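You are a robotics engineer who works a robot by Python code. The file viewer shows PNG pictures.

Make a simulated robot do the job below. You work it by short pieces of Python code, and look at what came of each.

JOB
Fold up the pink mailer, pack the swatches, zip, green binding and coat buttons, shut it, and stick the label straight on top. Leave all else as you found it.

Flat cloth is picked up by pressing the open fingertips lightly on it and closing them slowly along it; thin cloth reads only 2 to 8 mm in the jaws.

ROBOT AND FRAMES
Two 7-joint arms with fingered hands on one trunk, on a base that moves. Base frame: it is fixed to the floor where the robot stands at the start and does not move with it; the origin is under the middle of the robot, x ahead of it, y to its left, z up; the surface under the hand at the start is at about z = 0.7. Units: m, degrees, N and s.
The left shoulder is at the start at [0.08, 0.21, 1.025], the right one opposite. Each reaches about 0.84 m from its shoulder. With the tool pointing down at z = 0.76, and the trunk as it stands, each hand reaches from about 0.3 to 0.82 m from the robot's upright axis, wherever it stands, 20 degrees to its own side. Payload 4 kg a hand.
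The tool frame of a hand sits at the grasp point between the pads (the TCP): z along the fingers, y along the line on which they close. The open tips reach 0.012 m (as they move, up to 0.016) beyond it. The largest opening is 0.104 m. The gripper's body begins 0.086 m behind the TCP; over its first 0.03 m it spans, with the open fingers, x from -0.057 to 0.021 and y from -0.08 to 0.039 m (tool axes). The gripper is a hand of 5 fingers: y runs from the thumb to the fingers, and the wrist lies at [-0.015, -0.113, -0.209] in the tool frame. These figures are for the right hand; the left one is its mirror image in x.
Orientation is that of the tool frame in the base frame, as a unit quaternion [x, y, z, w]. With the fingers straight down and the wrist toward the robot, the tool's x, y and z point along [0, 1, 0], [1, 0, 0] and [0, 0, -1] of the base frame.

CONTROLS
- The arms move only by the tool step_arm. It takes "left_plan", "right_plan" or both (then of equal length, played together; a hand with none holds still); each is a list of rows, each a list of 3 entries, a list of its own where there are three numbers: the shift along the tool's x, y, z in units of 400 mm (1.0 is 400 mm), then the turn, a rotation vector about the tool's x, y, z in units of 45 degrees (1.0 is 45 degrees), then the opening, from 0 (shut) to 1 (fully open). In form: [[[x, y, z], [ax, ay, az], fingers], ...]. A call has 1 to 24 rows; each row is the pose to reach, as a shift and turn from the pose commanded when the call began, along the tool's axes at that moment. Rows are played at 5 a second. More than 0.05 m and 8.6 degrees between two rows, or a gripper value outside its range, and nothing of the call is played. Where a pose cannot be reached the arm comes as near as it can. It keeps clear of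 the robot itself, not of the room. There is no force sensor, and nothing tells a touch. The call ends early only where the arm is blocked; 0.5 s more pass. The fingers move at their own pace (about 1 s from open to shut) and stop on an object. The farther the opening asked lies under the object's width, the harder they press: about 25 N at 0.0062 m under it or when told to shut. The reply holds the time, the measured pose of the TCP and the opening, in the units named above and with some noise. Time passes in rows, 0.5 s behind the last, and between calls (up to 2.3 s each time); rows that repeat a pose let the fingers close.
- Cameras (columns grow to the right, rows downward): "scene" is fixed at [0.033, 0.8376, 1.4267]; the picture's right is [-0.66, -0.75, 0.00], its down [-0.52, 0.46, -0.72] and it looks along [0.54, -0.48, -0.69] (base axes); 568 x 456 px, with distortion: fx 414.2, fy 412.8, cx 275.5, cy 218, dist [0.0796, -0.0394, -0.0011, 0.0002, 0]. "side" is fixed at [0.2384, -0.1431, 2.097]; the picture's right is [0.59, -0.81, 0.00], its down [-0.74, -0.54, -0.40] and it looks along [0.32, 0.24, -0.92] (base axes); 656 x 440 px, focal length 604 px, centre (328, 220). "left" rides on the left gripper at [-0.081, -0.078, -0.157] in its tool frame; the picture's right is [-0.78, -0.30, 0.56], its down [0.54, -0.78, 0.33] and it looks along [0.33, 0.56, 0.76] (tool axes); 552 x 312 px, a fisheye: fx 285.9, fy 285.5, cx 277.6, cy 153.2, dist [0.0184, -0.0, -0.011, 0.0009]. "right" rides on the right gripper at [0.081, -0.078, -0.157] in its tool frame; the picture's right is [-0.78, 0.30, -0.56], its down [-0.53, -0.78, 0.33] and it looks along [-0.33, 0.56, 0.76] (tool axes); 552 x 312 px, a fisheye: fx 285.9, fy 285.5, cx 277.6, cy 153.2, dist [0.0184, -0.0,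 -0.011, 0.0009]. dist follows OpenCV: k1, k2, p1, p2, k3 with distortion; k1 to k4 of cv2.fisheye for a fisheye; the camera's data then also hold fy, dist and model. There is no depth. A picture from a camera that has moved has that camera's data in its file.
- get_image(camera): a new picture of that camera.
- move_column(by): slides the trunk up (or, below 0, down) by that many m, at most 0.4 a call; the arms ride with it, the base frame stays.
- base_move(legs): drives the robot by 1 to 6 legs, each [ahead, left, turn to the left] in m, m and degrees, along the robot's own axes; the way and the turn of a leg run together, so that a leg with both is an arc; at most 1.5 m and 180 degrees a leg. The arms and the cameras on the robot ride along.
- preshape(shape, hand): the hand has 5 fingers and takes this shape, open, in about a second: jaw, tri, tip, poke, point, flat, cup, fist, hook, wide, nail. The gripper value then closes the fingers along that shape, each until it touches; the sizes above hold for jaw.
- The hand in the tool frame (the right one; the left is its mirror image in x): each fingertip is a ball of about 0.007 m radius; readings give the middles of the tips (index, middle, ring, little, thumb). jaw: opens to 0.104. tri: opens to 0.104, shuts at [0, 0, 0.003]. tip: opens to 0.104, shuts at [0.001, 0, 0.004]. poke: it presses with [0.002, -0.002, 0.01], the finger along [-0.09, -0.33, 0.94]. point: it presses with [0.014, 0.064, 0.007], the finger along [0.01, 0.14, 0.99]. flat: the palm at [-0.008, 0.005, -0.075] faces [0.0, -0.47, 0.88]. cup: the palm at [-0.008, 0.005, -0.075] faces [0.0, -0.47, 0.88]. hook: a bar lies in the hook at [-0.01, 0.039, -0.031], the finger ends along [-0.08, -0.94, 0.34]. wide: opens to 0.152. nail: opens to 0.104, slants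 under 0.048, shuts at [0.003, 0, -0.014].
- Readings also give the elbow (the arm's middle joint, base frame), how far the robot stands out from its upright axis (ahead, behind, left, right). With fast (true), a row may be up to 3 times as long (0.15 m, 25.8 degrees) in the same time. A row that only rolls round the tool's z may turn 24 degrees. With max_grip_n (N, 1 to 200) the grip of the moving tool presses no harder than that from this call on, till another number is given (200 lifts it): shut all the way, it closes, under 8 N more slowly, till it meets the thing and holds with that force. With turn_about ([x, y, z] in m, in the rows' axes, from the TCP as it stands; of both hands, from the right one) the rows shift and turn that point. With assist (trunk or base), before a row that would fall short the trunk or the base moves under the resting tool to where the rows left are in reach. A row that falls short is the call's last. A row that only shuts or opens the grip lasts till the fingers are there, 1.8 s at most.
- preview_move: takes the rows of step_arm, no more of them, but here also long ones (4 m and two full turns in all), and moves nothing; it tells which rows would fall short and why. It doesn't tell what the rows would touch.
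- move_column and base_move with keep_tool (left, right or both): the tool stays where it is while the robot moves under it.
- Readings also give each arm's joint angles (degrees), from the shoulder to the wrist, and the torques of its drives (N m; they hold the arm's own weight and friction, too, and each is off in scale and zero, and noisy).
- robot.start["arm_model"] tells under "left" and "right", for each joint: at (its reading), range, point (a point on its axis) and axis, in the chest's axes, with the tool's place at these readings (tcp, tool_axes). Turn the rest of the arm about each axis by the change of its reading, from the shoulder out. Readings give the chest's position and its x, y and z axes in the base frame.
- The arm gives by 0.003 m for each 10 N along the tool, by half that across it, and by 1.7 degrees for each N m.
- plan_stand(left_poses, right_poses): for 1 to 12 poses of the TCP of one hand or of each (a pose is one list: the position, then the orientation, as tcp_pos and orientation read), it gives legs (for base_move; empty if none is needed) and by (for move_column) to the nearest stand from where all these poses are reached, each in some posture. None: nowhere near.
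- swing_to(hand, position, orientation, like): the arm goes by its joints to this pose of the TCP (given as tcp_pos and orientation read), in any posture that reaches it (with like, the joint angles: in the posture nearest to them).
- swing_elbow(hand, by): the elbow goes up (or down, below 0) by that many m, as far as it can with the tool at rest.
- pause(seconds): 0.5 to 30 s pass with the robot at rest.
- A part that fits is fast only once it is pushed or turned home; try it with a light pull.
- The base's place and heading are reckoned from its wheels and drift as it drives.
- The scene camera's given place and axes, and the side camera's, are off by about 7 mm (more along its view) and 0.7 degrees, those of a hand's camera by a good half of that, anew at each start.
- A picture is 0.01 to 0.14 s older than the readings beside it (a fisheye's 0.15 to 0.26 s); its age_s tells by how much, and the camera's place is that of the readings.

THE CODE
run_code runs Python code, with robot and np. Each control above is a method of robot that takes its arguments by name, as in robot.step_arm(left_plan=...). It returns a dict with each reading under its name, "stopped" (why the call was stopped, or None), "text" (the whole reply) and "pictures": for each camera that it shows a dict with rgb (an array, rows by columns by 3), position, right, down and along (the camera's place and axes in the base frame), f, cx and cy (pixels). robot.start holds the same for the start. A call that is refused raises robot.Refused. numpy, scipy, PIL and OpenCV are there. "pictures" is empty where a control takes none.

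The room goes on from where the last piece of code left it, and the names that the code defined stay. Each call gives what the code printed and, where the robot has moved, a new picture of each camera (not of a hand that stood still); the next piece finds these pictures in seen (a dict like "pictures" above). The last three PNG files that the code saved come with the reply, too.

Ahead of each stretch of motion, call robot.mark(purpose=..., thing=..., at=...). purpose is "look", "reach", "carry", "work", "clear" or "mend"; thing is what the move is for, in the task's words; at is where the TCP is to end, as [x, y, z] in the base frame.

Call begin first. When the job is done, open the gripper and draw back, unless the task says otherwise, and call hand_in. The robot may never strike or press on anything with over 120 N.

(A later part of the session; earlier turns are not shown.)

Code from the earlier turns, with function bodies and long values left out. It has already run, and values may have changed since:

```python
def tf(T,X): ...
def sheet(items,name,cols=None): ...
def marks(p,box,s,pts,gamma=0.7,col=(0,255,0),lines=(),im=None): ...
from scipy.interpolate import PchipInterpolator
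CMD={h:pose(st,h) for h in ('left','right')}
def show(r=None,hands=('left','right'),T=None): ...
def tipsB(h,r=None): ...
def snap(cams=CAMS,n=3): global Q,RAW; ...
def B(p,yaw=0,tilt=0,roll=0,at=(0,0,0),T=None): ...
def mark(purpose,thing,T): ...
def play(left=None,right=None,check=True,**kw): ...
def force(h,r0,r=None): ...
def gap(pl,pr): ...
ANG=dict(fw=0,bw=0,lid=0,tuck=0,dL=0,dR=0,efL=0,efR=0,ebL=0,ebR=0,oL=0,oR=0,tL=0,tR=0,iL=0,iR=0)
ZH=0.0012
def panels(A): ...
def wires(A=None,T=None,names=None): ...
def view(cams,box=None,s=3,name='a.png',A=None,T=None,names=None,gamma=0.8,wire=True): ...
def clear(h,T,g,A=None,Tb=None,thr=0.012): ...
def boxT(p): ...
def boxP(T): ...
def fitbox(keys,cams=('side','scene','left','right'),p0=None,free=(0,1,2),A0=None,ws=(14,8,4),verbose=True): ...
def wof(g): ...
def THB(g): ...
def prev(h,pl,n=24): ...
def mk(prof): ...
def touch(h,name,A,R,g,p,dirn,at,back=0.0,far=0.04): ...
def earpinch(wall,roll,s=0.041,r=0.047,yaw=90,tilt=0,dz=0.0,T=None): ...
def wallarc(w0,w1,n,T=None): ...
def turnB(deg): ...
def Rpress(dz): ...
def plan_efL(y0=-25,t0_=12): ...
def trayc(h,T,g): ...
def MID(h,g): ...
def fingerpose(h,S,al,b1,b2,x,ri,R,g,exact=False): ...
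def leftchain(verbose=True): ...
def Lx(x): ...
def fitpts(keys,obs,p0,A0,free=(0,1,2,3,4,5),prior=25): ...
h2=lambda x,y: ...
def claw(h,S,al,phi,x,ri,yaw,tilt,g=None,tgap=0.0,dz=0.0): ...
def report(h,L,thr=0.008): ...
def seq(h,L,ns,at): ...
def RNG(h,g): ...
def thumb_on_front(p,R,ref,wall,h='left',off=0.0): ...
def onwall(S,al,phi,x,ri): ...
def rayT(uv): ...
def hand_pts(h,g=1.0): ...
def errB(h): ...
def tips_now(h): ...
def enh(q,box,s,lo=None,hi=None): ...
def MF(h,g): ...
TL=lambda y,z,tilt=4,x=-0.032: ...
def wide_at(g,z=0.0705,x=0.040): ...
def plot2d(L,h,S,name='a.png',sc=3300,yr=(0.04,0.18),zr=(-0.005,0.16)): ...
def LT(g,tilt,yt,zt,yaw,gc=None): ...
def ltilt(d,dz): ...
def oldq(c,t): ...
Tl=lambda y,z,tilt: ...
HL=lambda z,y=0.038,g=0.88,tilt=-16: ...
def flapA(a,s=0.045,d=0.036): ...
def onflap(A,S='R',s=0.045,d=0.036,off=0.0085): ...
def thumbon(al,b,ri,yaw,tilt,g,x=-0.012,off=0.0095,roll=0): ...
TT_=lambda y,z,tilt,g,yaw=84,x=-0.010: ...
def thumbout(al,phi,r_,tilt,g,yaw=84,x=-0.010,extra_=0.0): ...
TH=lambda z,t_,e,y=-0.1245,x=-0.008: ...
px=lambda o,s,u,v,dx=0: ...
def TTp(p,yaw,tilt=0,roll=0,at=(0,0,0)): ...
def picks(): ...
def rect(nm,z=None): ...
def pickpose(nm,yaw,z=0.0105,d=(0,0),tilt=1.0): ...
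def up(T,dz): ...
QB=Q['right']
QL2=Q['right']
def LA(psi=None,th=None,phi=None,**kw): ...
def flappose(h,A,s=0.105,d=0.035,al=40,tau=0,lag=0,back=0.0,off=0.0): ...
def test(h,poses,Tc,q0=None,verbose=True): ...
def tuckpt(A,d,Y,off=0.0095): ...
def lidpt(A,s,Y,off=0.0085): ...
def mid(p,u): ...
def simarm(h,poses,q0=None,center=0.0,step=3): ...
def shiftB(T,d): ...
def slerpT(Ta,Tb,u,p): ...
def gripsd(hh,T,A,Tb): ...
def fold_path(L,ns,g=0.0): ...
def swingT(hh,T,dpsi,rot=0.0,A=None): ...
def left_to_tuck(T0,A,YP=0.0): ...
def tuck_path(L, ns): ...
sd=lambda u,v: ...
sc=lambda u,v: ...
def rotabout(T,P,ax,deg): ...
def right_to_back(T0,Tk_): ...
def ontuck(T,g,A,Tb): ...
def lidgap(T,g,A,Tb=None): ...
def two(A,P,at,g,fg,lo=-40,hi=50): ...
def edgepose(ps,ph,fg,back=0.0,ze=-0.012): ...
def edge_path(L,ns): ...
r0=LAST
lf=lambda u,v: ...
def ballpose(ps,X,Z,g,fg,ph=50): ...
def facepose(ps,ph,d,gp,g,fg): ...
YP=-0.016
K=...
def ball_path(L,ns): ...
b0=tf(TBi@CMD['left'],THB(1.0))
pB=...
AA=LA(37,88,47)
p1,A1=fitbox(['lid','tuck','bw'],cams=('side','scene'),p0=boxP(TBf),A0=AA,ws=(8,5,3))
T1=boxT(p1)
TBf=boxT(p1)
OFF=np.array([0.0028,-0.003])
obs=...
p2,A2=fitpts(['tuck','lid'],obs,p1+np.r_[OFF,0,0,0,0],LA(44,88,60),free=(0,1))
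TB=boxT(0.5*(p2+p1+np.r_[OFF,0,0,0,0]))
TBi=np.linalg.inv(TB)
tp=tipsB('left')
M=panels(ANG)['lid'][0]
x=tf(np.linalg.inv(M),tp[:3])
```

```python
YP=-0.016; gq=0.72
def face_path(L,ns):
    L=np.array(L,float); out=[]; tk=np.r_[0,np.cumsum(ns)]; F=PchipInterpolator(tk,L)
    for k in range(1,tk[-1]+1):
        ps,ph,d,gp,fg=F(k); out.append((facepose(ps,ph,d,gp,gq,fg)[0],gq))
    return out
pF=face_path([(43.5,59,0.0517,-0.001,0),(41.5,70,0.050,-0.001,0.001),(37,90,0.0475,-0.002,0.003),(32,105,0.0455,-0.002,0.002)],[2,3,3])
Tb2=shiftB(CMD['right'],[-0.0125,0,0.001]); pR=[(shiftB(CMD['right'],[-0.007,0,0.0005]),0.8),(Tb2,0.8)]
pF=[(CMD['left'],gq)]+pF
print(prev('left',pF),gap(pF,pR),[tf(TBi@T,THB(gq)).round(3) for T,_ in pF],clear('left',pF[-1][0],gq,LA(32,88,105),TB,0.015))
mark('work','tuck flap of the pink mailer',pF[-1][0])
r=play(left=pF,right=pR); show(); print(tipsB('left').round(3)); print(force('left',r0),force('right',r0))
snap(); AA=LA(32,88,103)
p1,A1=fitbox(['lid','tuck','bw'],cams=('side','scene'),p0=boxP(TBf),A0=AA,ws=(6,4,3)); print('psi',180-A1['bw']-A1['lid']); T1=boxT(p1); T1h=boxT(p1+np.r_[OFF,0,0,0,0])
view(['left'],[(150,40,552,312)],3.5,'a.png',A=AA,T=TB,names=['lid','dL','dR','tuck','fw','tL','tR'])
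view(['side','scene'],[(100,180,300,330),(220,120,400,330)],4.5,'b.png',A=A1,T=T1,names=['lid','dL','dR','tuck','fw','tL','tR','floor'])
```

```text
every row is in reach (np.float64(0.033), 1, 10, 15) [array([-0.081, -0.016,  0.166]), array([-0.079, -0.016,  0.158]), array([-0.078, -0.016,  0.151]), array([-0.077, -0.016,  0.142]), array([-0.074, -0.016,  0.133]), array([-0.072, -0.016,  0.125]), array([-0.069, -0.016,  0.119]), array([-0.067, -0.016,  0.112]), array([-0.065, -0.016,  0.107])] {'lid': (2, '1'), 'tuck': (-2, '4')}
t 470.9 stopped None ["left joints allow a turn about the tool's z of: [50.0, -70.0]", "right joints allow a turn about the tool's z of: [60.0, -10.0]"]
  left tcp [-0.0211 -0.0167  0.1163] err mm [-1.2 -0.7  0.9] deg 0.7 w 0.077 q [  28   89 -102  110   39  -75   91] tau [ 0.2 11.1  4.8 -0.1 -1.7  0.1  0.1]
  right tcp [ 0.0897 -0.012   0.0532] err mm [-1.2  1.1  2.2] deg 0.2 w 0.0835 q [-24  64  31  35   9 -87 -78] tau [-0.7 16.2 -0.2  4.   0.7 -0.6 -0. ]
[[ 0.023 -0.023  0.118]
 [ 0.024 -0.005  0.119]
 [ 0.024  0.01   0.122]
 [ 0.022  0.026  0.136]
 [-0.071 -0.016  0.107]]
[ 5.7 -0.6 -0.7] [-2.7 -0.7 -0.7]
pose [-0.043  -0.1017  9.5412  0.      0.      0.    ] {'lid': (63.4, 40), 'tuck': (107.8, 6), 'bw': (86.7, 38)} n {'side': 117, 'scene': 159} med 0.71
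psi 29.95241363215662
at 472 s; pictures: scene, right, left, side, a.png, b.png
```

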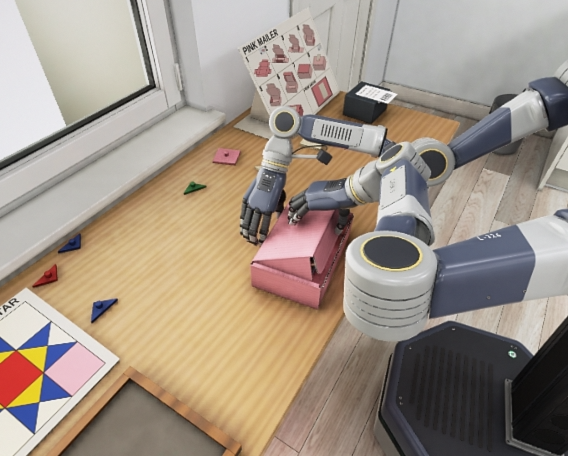

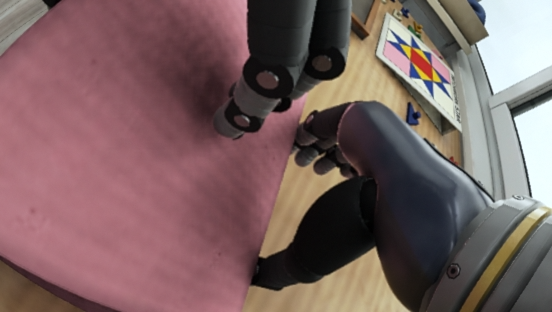

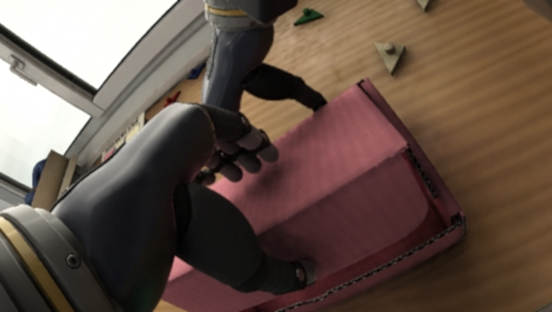

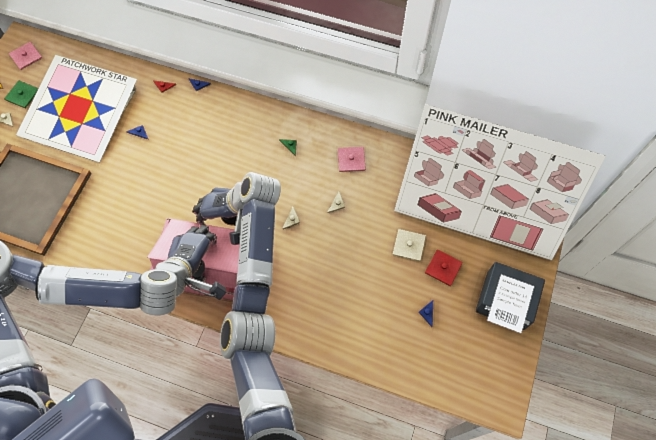

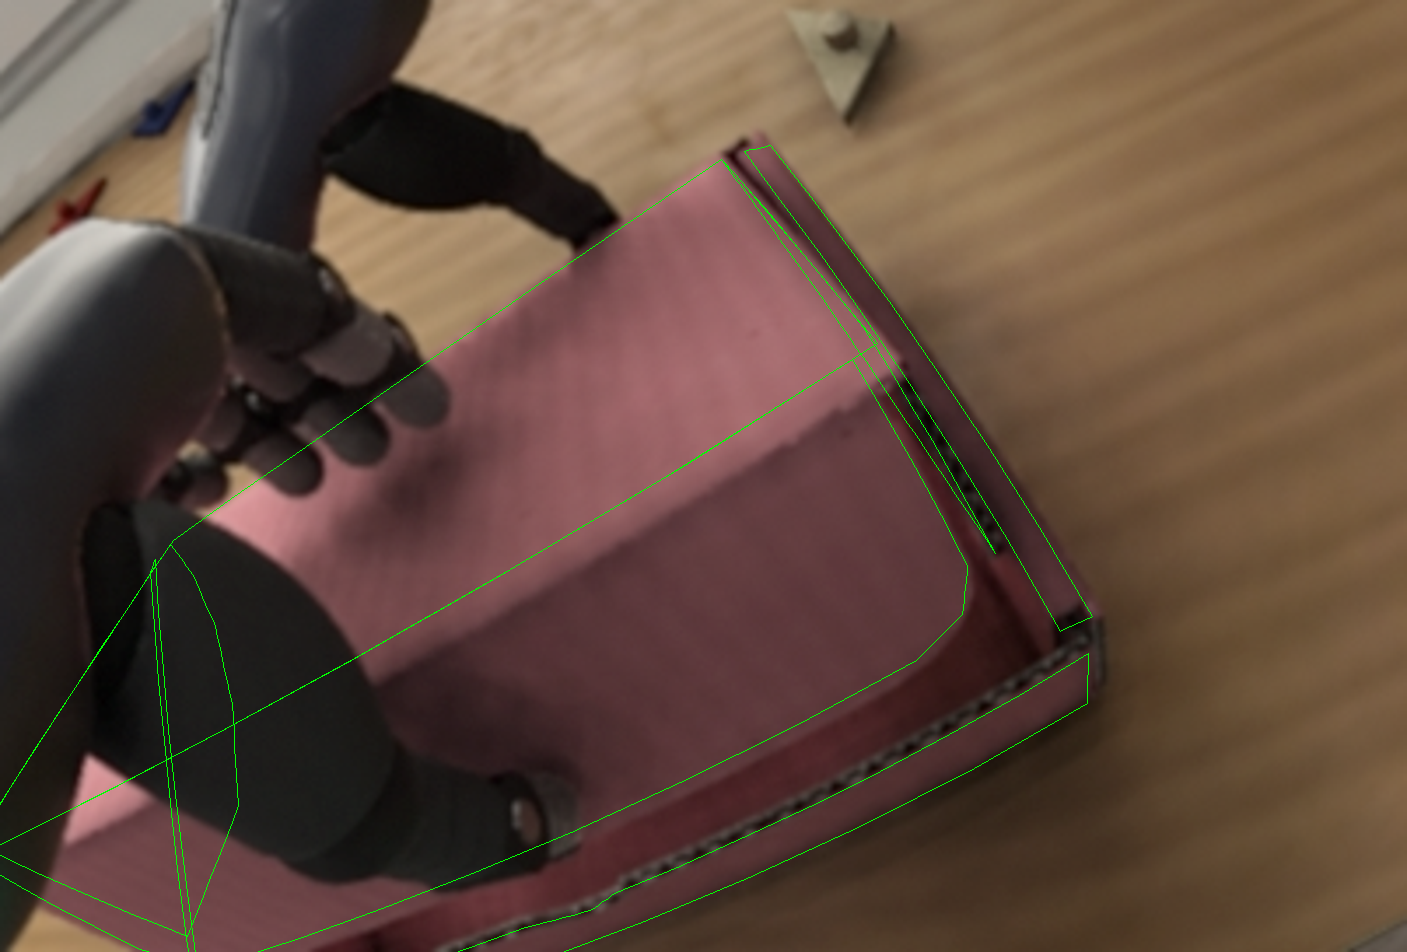

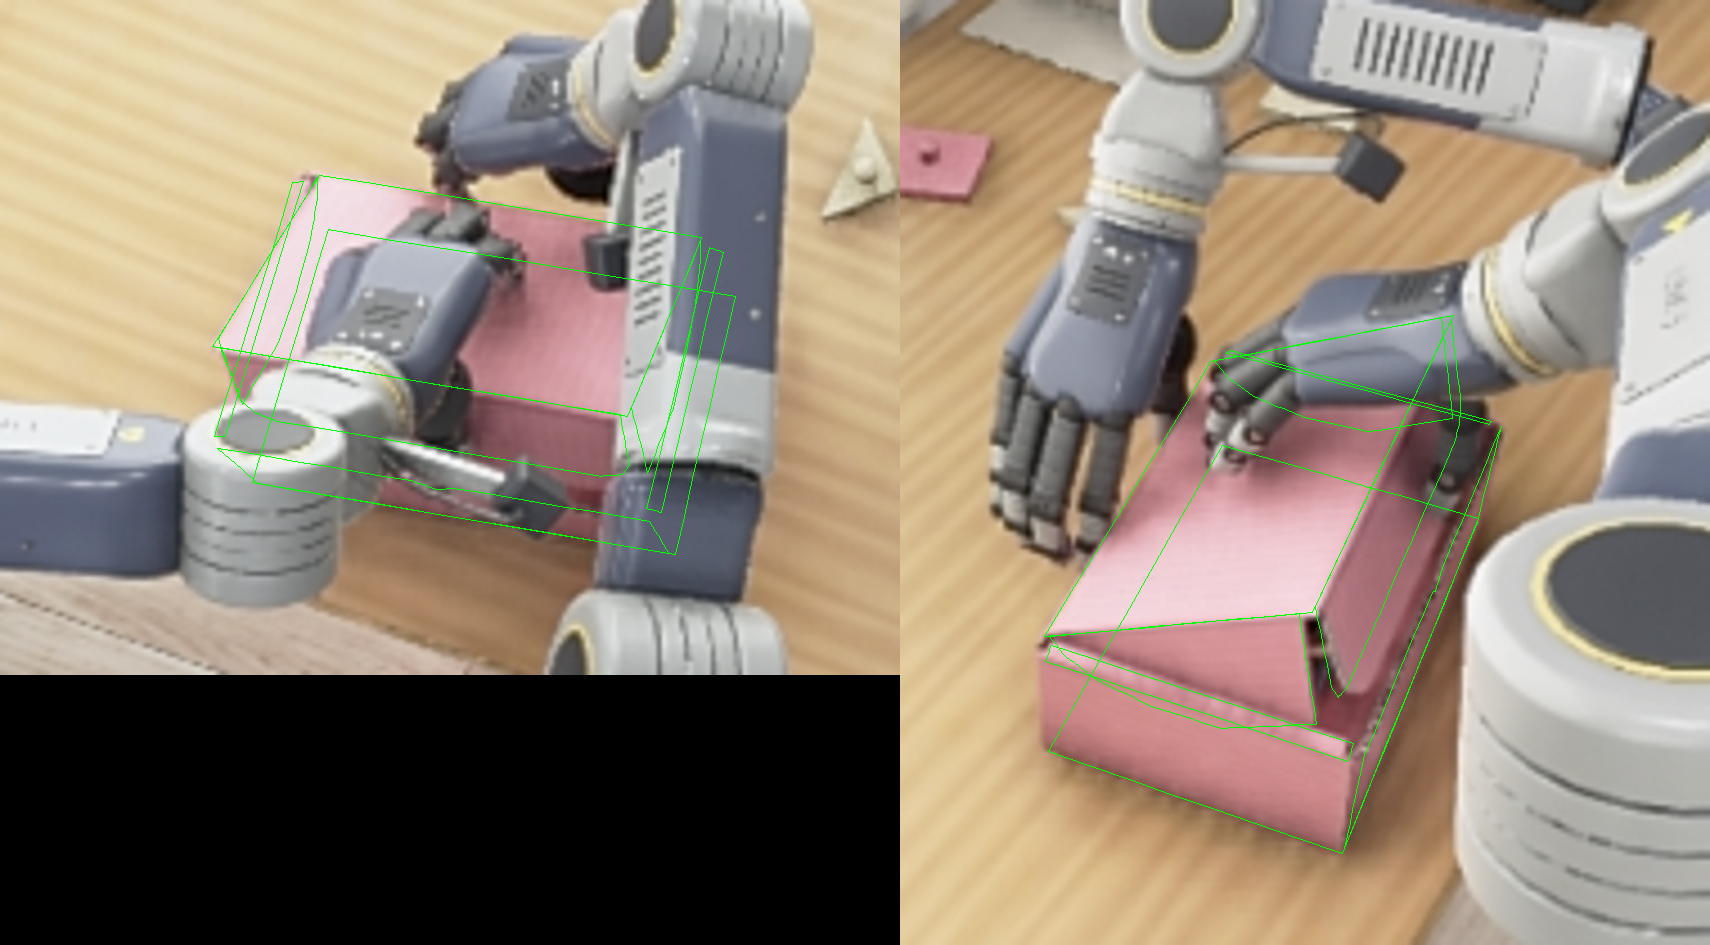

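```python
lf=lambda u,v:(150+u/3.5-0.5,40+v/3.5-0.5); sc=lambda u,v:(220+(u-900)/4.5-0.5,120+v/4.5-0.5)
obs=[('left','tuck',3,4,lf(700,776)),('left','tuck',3,4,lf(850,700)),('left','tuck',3,4,lf(400,912)),('left','lid',1,None,lf(903,370)),('left','lid',0,None,lf(724,157)),('left','lid',3,0,lf(500,312)),('left','fw',1,2,lf(1000,690)),('left','fw',1,2,lf(800,805)),('left','fw',4,5,lf(500,935))]
p2,A2=fitpts(['tuck','lid','fw'],obs,p1+np.r_[OFF,0,0,0,0],LA(30,88,100),free=(0,1)); print(180-A2['bw']-A2['lid'])
print('tip',tuckpt(A2,0.0654,0,0).round(4),'wall top',panels(A2)['fw'][1][1].round(4),'tips',tf(np.linalg.inv(boxT(p2))@TB,tipsB('left')).round(4))
sheet([marks(Q['scene'],(290,215,360,300),10,[],0.7,lines=wires(A2,boxT(p1),['tuck','fw'])),enh(Q['scene'],(290,215,360,300),10)],'a.png')
```

```text
[-0.0412 -0.1066  9.5412  0.      0.      0.    ] {'tuck': 104.8, 'lid': 63.4, 'fw': 88.4} [ 0.5 -0.3 -0.2  0.6 -0.3 -1.5  0.5 -0.2  0.6 -0.6  0. ]
29.598040825757792
tip [-0.0644  0.      0.08  ] wall top [-0.0762 -0.1128  0.0737] tips [[ 0.0241 -0.0223  0.1177]
 [ 0.0248 -0.005   0.1185]
 [ 0.0252  0.0107  0.1219]
 [ 0.0234  0.0267  0.1363]
 [-0.0698 -0.014   0.107 ]]
at 472 s; pictures: a.png
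```

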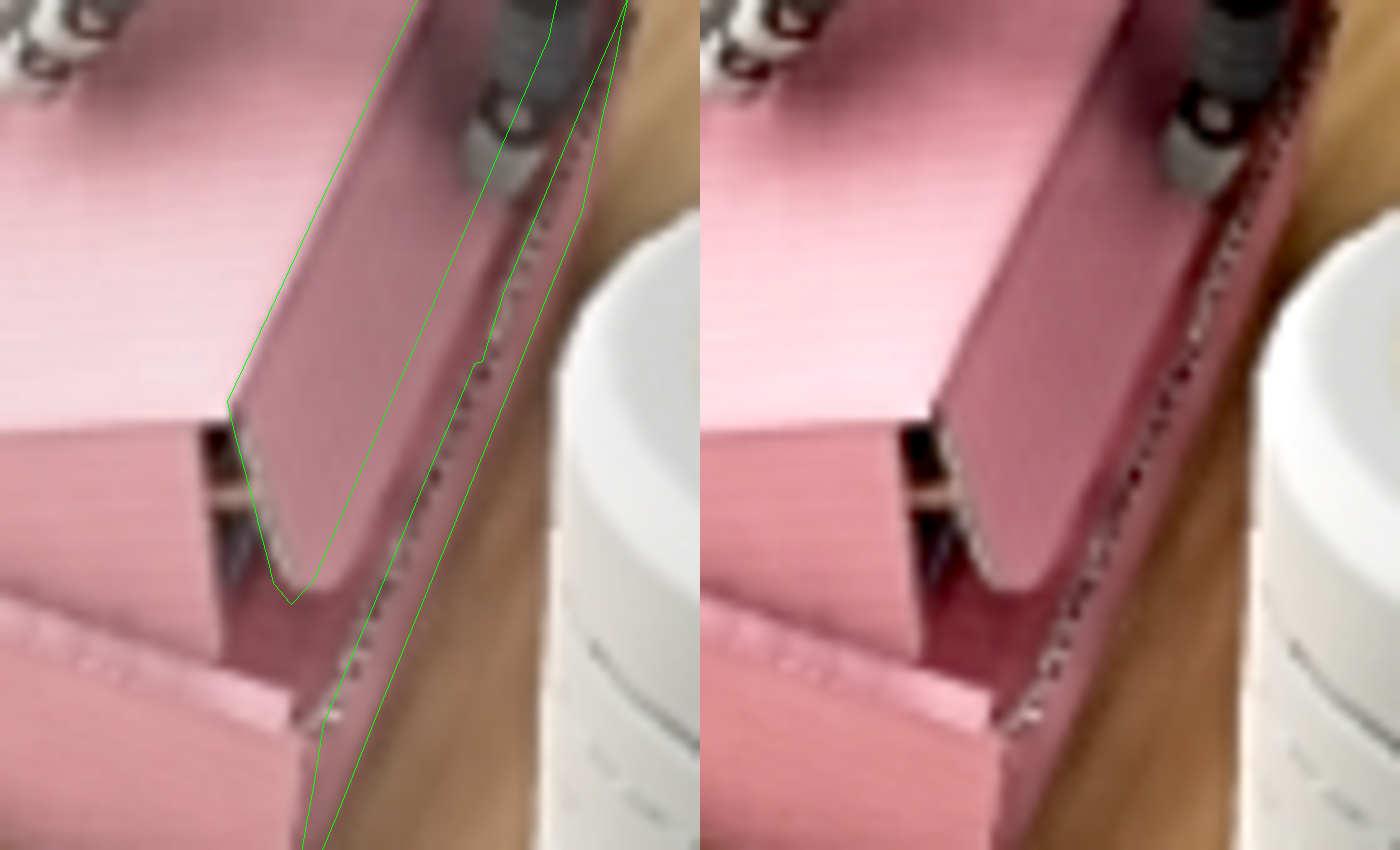

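```python
TBf=boxT(p1); TBo=TB.copy(); TB=boxT(0.5*(p2+p1+np.r_[OFF,0,0,0,0])); TBi=np.linalg.inv(TB); ANG.update(fw=88,bw=86.8); ANG.update(LA(29.8,88,102))
b0=tf(TBi@CMD['left'],THB(gq)); print(b0); YP=b0[1]
pI=ball_path([(30,b0[0],b0[2],gq,0.005),(25.5,b0[0]-0.001,0.096,gq,0.002),(21.5,b0[0]-0.0035,0.086,gq,0.0)],[2,2])
print(prev('left',pI))
mark('work','lid of the pink mailer, tuck flap going inside',pI[-1][0])
r=play(left=pI); show(); print(tipsB('left').round(3)); print(force('left',r0),force('right',r0))
snap(); AA=LA(21.5,88,100)
p1,A1=fitbox(['lid','bw'],cams=('side','scene'),p0=boxP(TBf),A0=AA,ws=(6,4,3)); print('psi',180-A1['bw']-A1['lid']); T1=boxT(p1)
sheet([enh(Q['left'],(150,60,500,312),3),enh(Q['scene'],(280,195,370,300),8)],'a.png')
```

```text
[-0.0645 -0.0149  0.107 ]
every row is in reach
t 472.9 stopped None ["left joints allow a turn about the tool's z of: [50.0, -50.0]"]
  left tcp [-0.0246 -0.0169  0.0997] err mm [-0.4 -2.   1.7] deg 0.4 w 0.075 q [  27   86 -107  112   28  -77   98] tau [ 0.  10.4  4.1  0.6 -1.1 -0.2  0. ]
  right tcp [ 0.0902 -0.014   0.053 ] err mm [-0.8  0.7  2. ] deg 0.2 w 0.0824 q [-24  64  31  35   9 -87 -78] tau [-1.  16.  -0.2  4.1  0.8 -0.8 -0. ]
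[[ 0.02  -0.023  0.105]
 [ 0.02  -0.006  0.106]
 [ 0.02   0.01   0.109]
 [ 0.017  0.026  0.124]
 [-0.067 -0.017  0.087]]
[ 2.4  0.4 -0.5] [-3.4 -0.3 -0.5]
pose [-0.0425 -0.1023  9.4457  0.      0.      0.    ] {'lid': (68.0, 44), 'bw': (87.0, 39)} n {'side': 127, 'scene': 165} med 0.78
psi 24.943302667943115
at 473 s; pictures: scene, left, side, a.png
```

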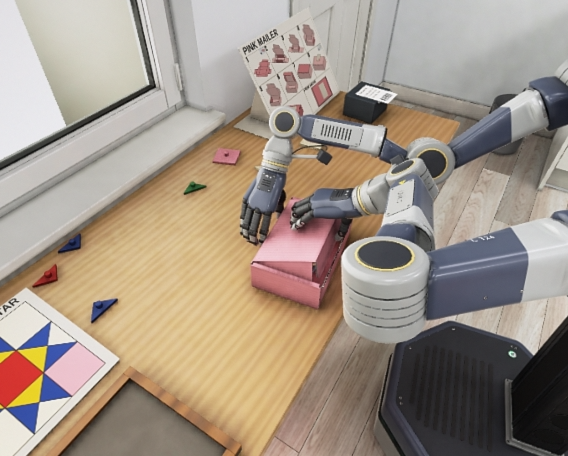

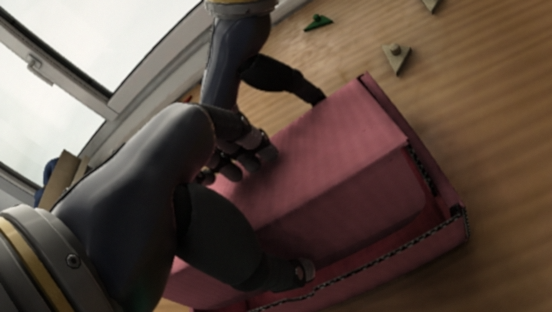

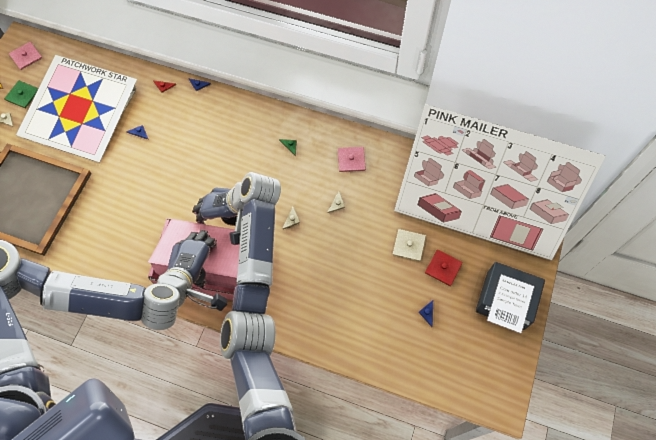

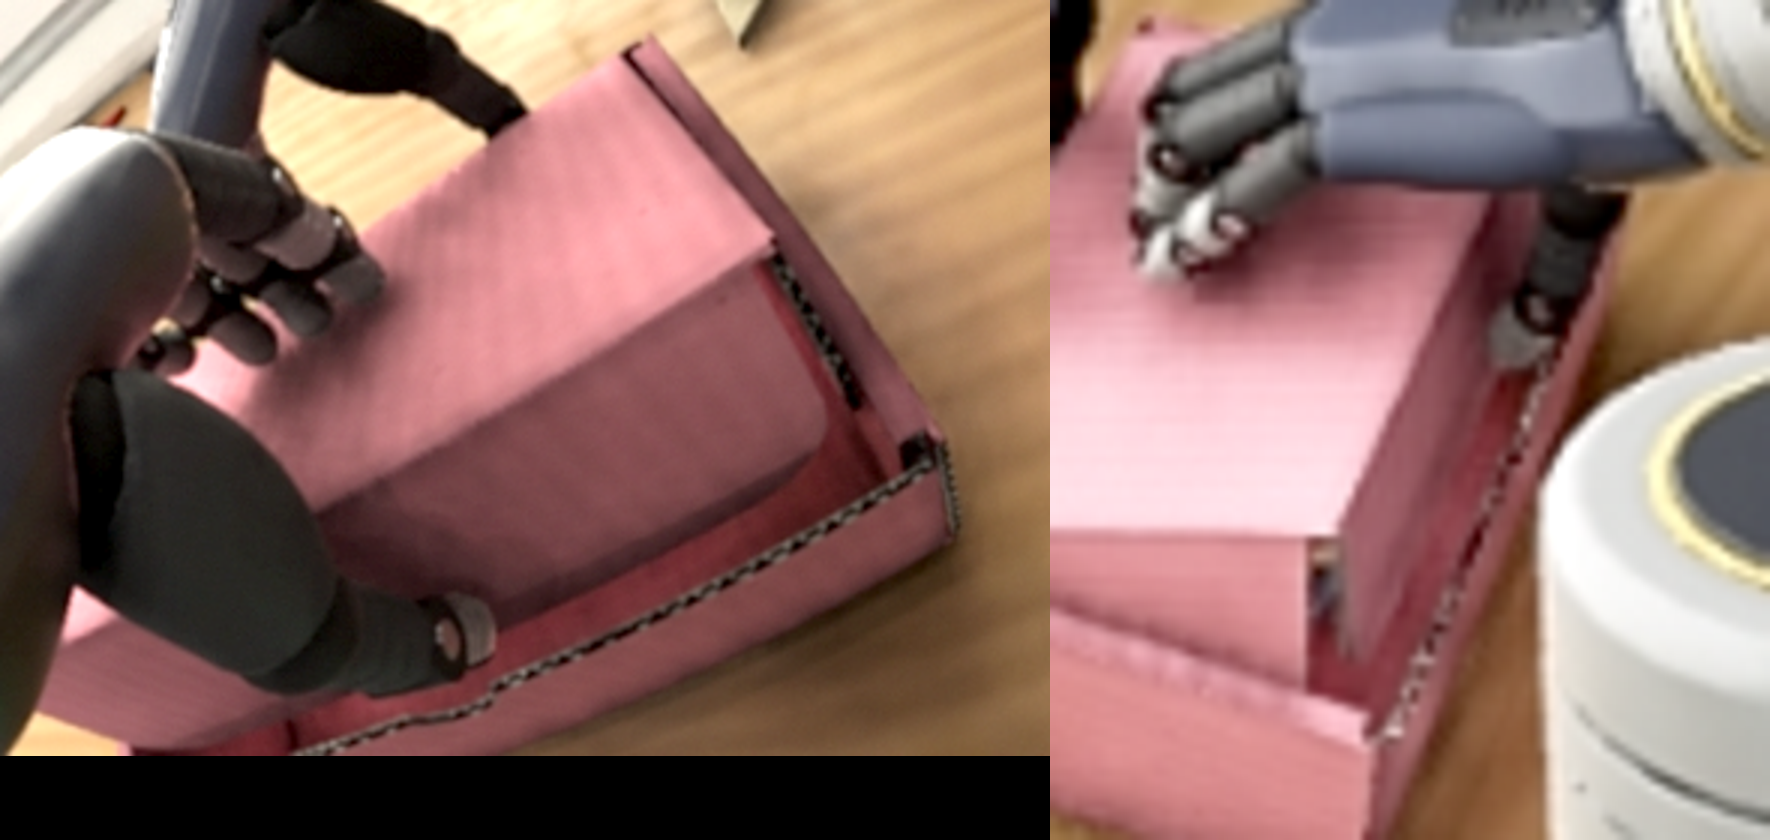

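```python
FT=lambda g:np.array([0.011,wof(g),0.004])
def fing_path(L,ns):
    L=np.array(L,float); out=[]; tk=np.r_[0,np.cumsum(ns)]; F=PchipInterpolator(tk,L)
    for k in range(1,tk[-1]+1):
        ps,s_,tl,gg=F(k); out.append((B(lidpt(LA(ps,88,95),s_,YP+0.011),0,tl,at=FT(gg)),float(gg)))
    return out
print(lidgap(CMD['left'],gq,LA(21.5,88,100)), np.degrees(np.arcsin((TBi@CMD['left'])[2,1])))
pC=fing_path([(21.5,0.0645,14,0.72),(17.5,0.065,9,0.72),(13,0.066,5,0.88),(-3,0.067,-7,0.88)],[2,2,4])
pC=[(T,g_) for (T,_),g_ in zip(pC,[0.72,0.72,0.80,0.88,0.88,0.88,0.88,0.88])]
for T,gg in pC: print(tf(TBi@T,THB(gg)).round(4),tf(TBi@T,FT(gg)).round(4),gap([(T,gg)],[(CMD['right'],0.8)])[0])
print(prev('left',pC))
mark('work','lid of the pink mailer',pC[-1][0])
r=play(left=pC); show(); print(tipsB('left').round(3)); print(force('left',r0),force('right',r0))
snap(); AA=LA(1,88,90)
p1,A1=fitbox(['lid','bw'],cams=('side','scene'),p0=boxP(TBf),A0=AA,ws=(6,4,3)); print('psi',180-A1['bw']-A1['lid']); T1=boxT(p1)
sheet([enh(Q['left'],(150,60,500,312),3),enh(Q['scene'],(240,195,370,315),6.5)],'a.png')
```

```text
(np.float64(-3.608224830031759e-16), np.float64(0.06574076789285213)) 12.754309445174988
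[-0.0685 -0.0149  0.0858] [ 0.02   -0.0039  0.1016] 0.043
[-0.0704 -0.0149  0.0875] [ 0.0187 -0.0039  0.0995] 0.042
[-0.0804 -0.0149  0.0875] [ 0.0173 -0.0039  0.0975] 0.043
[-0.0905 -0.0149  0.0877] [ 0.0158 -0.0039  0.095 ] 0.045
[-0.0922 -0.0149  0.089 ] [ 0.0143 -0.0039  0.0917] 0.044
[-0.0937 -0.0149  0.0902] [ 0.0128 -0.0039  0.0875] 0.043
[-0.0946 -0.0149  0.0911] [ 0.0116 -0.0039  0.0826] 0.041
[-0.0947 -0.0149  0.0918] [ 0.0108 -0.0039  0.0769] 0.04
every row is in reach
t 475.1 stopped None ["left joints allow a turn about the tool's z of: [180.0, -50.0]"]
  left tcp [-0.0381 -0.016   0.09  ] err mm [ 3.  -1.   2.7] deg 0.7 w 0.0954 q [  27   86 -100  103   53  -75   82] tau [-0.2  9.4  3.5  1.9  0.2  0.  -0. ]
  right tcp [ 0.0894 -0.0153  0.0517] err mm [-1.6 -0.6  0.7] deg 0.2 w 0.0834 q [-24  64  31  34   9 -86 -79] tau [-0.2 16.8 -0.1  5.   0.8  0.1  0. ]
[[ 0.01  -0.022  0.078]
 [ 0.015 -0.005  0.08 ]
 [ 0.015  0.011  0.084]
 [ 0.013  0.026  0.1  ]
 [-0.091 -0.016  0.093]]
[-2.3  0.1 -2.5] [ 0.2  0.1 -0.7]
pose [-0.0441 -0.1026  9.6297  0.      0.      0.    ] {'lid': (130.3, 32), 'bw': (88.9, 45)} n {'side': 97, 'scene': 158} med 0.69
psi -39.246912194571934
Traceback (most recent call last):
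  File "code267", line 16, in <module>
    sheet([enh(Q['left'],(150,60,500,312),3),enh(Q['scene'],(240,195,370,315),6.5)],'a.png')
                                             ~~~^^^^^^^^^^^^^^^^^^^^^^^^^^^^^^^^^^
  File "code140", line 4, in enh
    im=np.clip((im-lo)/(hi-lo),0,1)**0.75*255; return Image.fromarray(im.astype(np.uint8)).resize(((x1-x0)*s,(y1-y0)*s),Image.BICUBIC)
                                                      ~~~~~~~~~~~~~~~~~~~~~~~~~~~~~~~~~~~~~~~~~~~^^^^^^^^^^^^^^^^^^^^^^^^^^^^^^^^^^^^^
TypeError: 'float' object cannot be interpreted as an integer
at 475 s; pictures: scene, left, side
```

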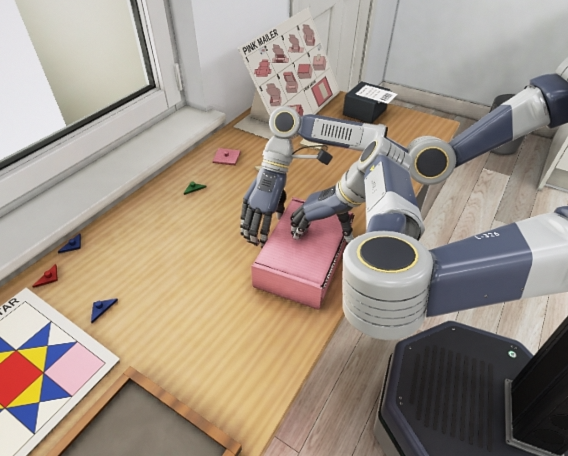

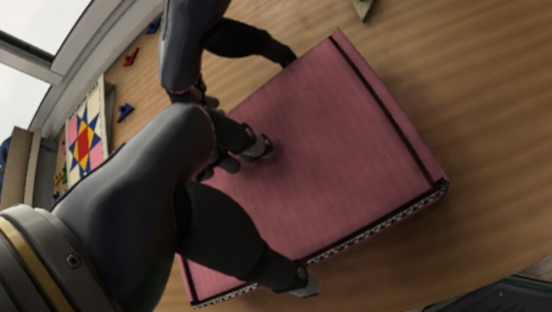

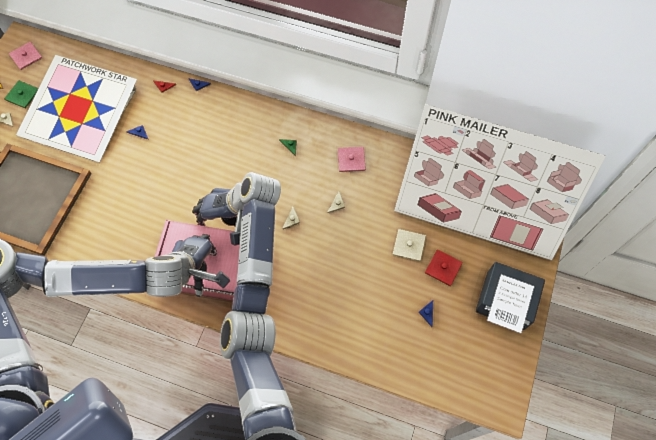

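```python
snap(n=5)
sheet([enh(Q['left'],(150,20,480,312),3),enh(Q['scene'],(240,195,360,315),7)],'a.png')
AA=LA(0,88,90); TBf=boxT(p1); T1h=boxT(p1+np.r_[OFF,0,0,0,0])
sheet([marks(Q['left'],(150,20,480,312),3,[],0.7,lines=wires(AA,T1h,['lid','fw','tR','tL'])),marks(Q['scene'],(240,195,360,315),7,[],0.8,lines=wires(AA,TBf,['lid','fw','tR','tL']))],'b.png')
```

```text
at 475 s; pictures: a.png, b.png
```

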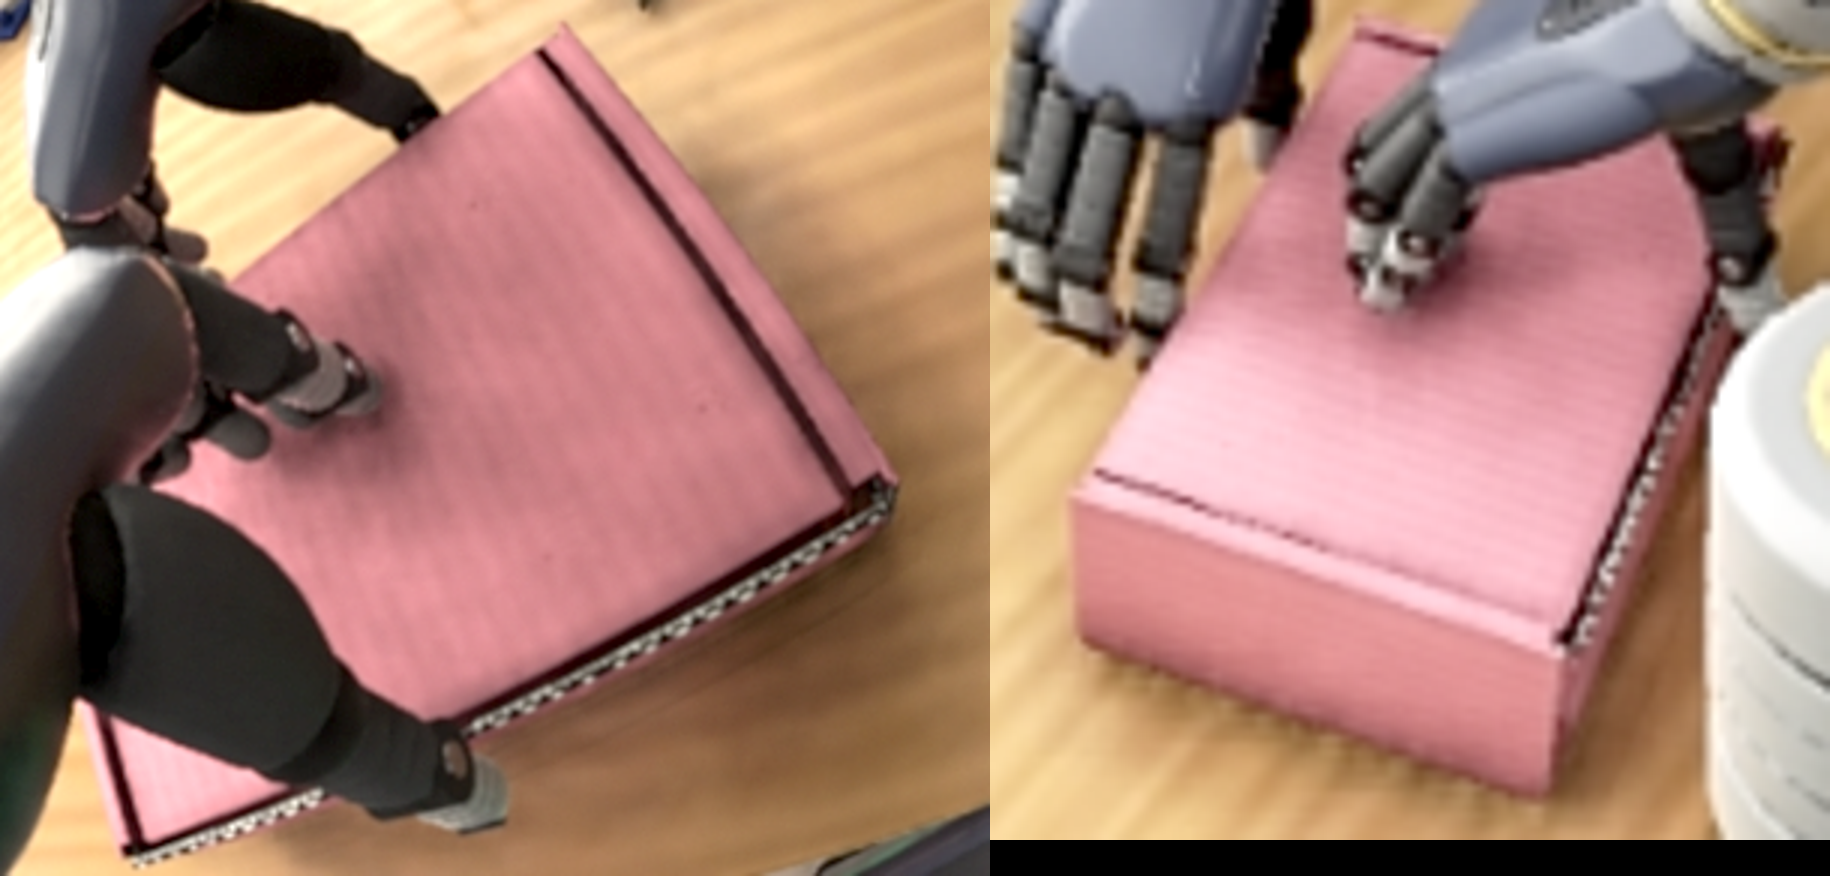

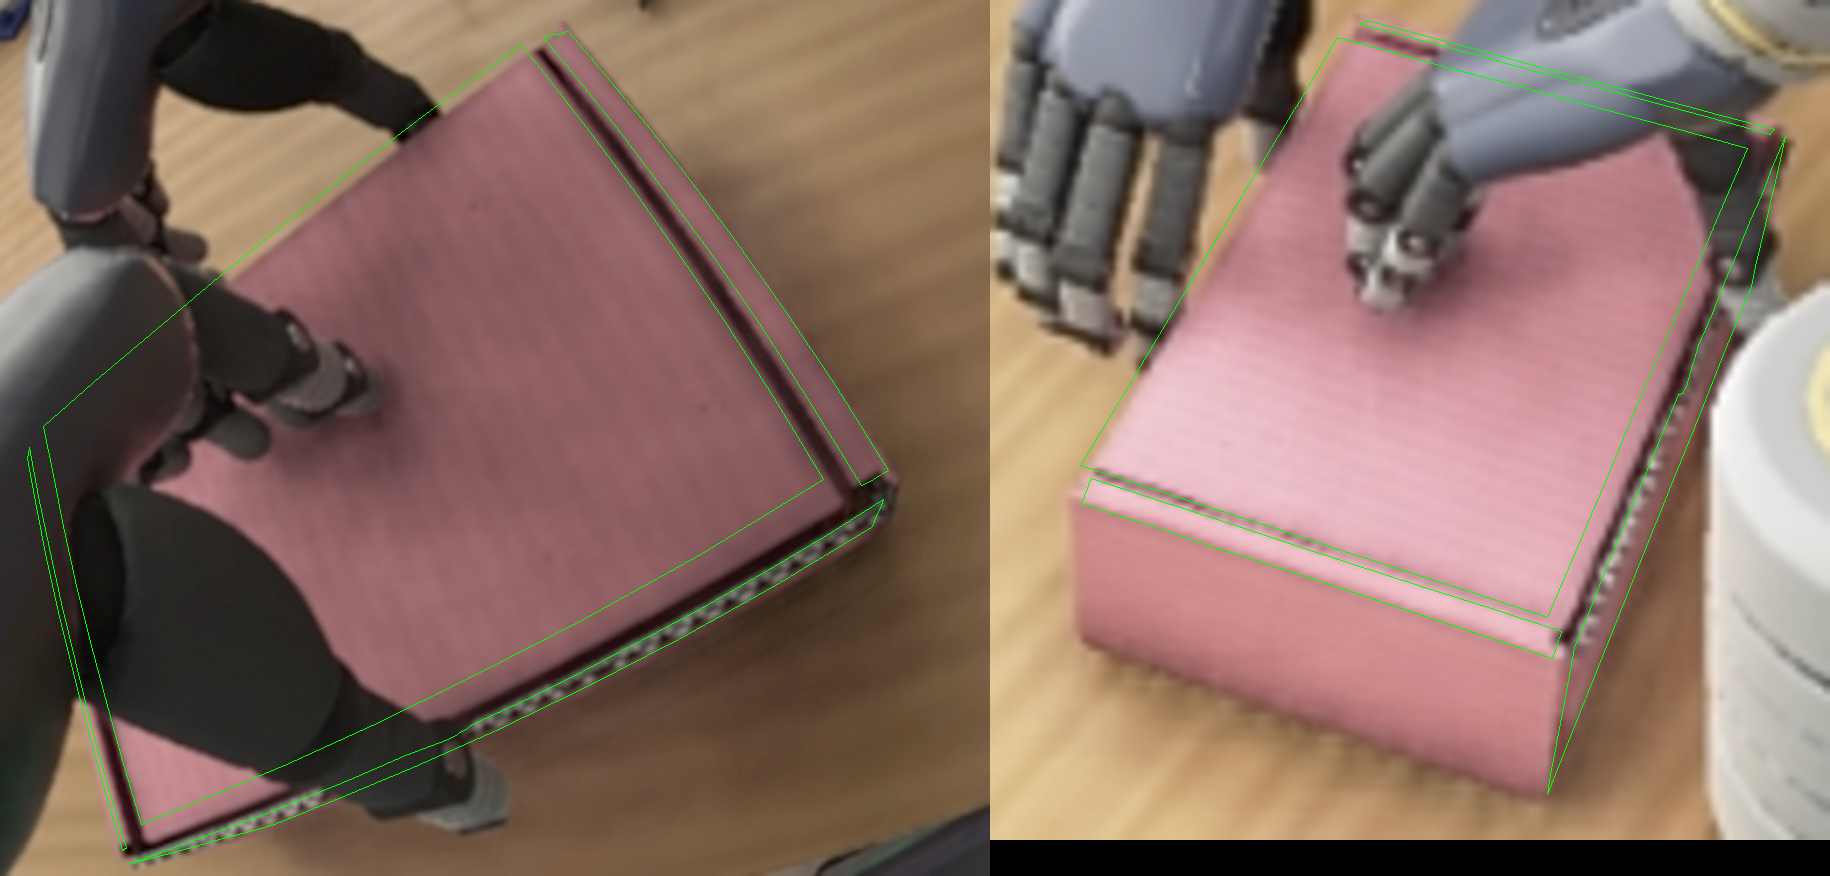

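```python
sheet([marks(QL2,(0,0,330,312),3,[],1.6),marks(QB,(0,20,280,312),3,[],1.6)],'a.png')
sheet([enh(Q['scene'],(335,70,405,130),12),enh(Q['side'],(470,255,555,345),10)],'b.png')
sheet([enh(Q['side'],(490,165,600,260),12)],'c.png')
```

```text
at 475 s; pictures: a.png, b.png, c.png
```

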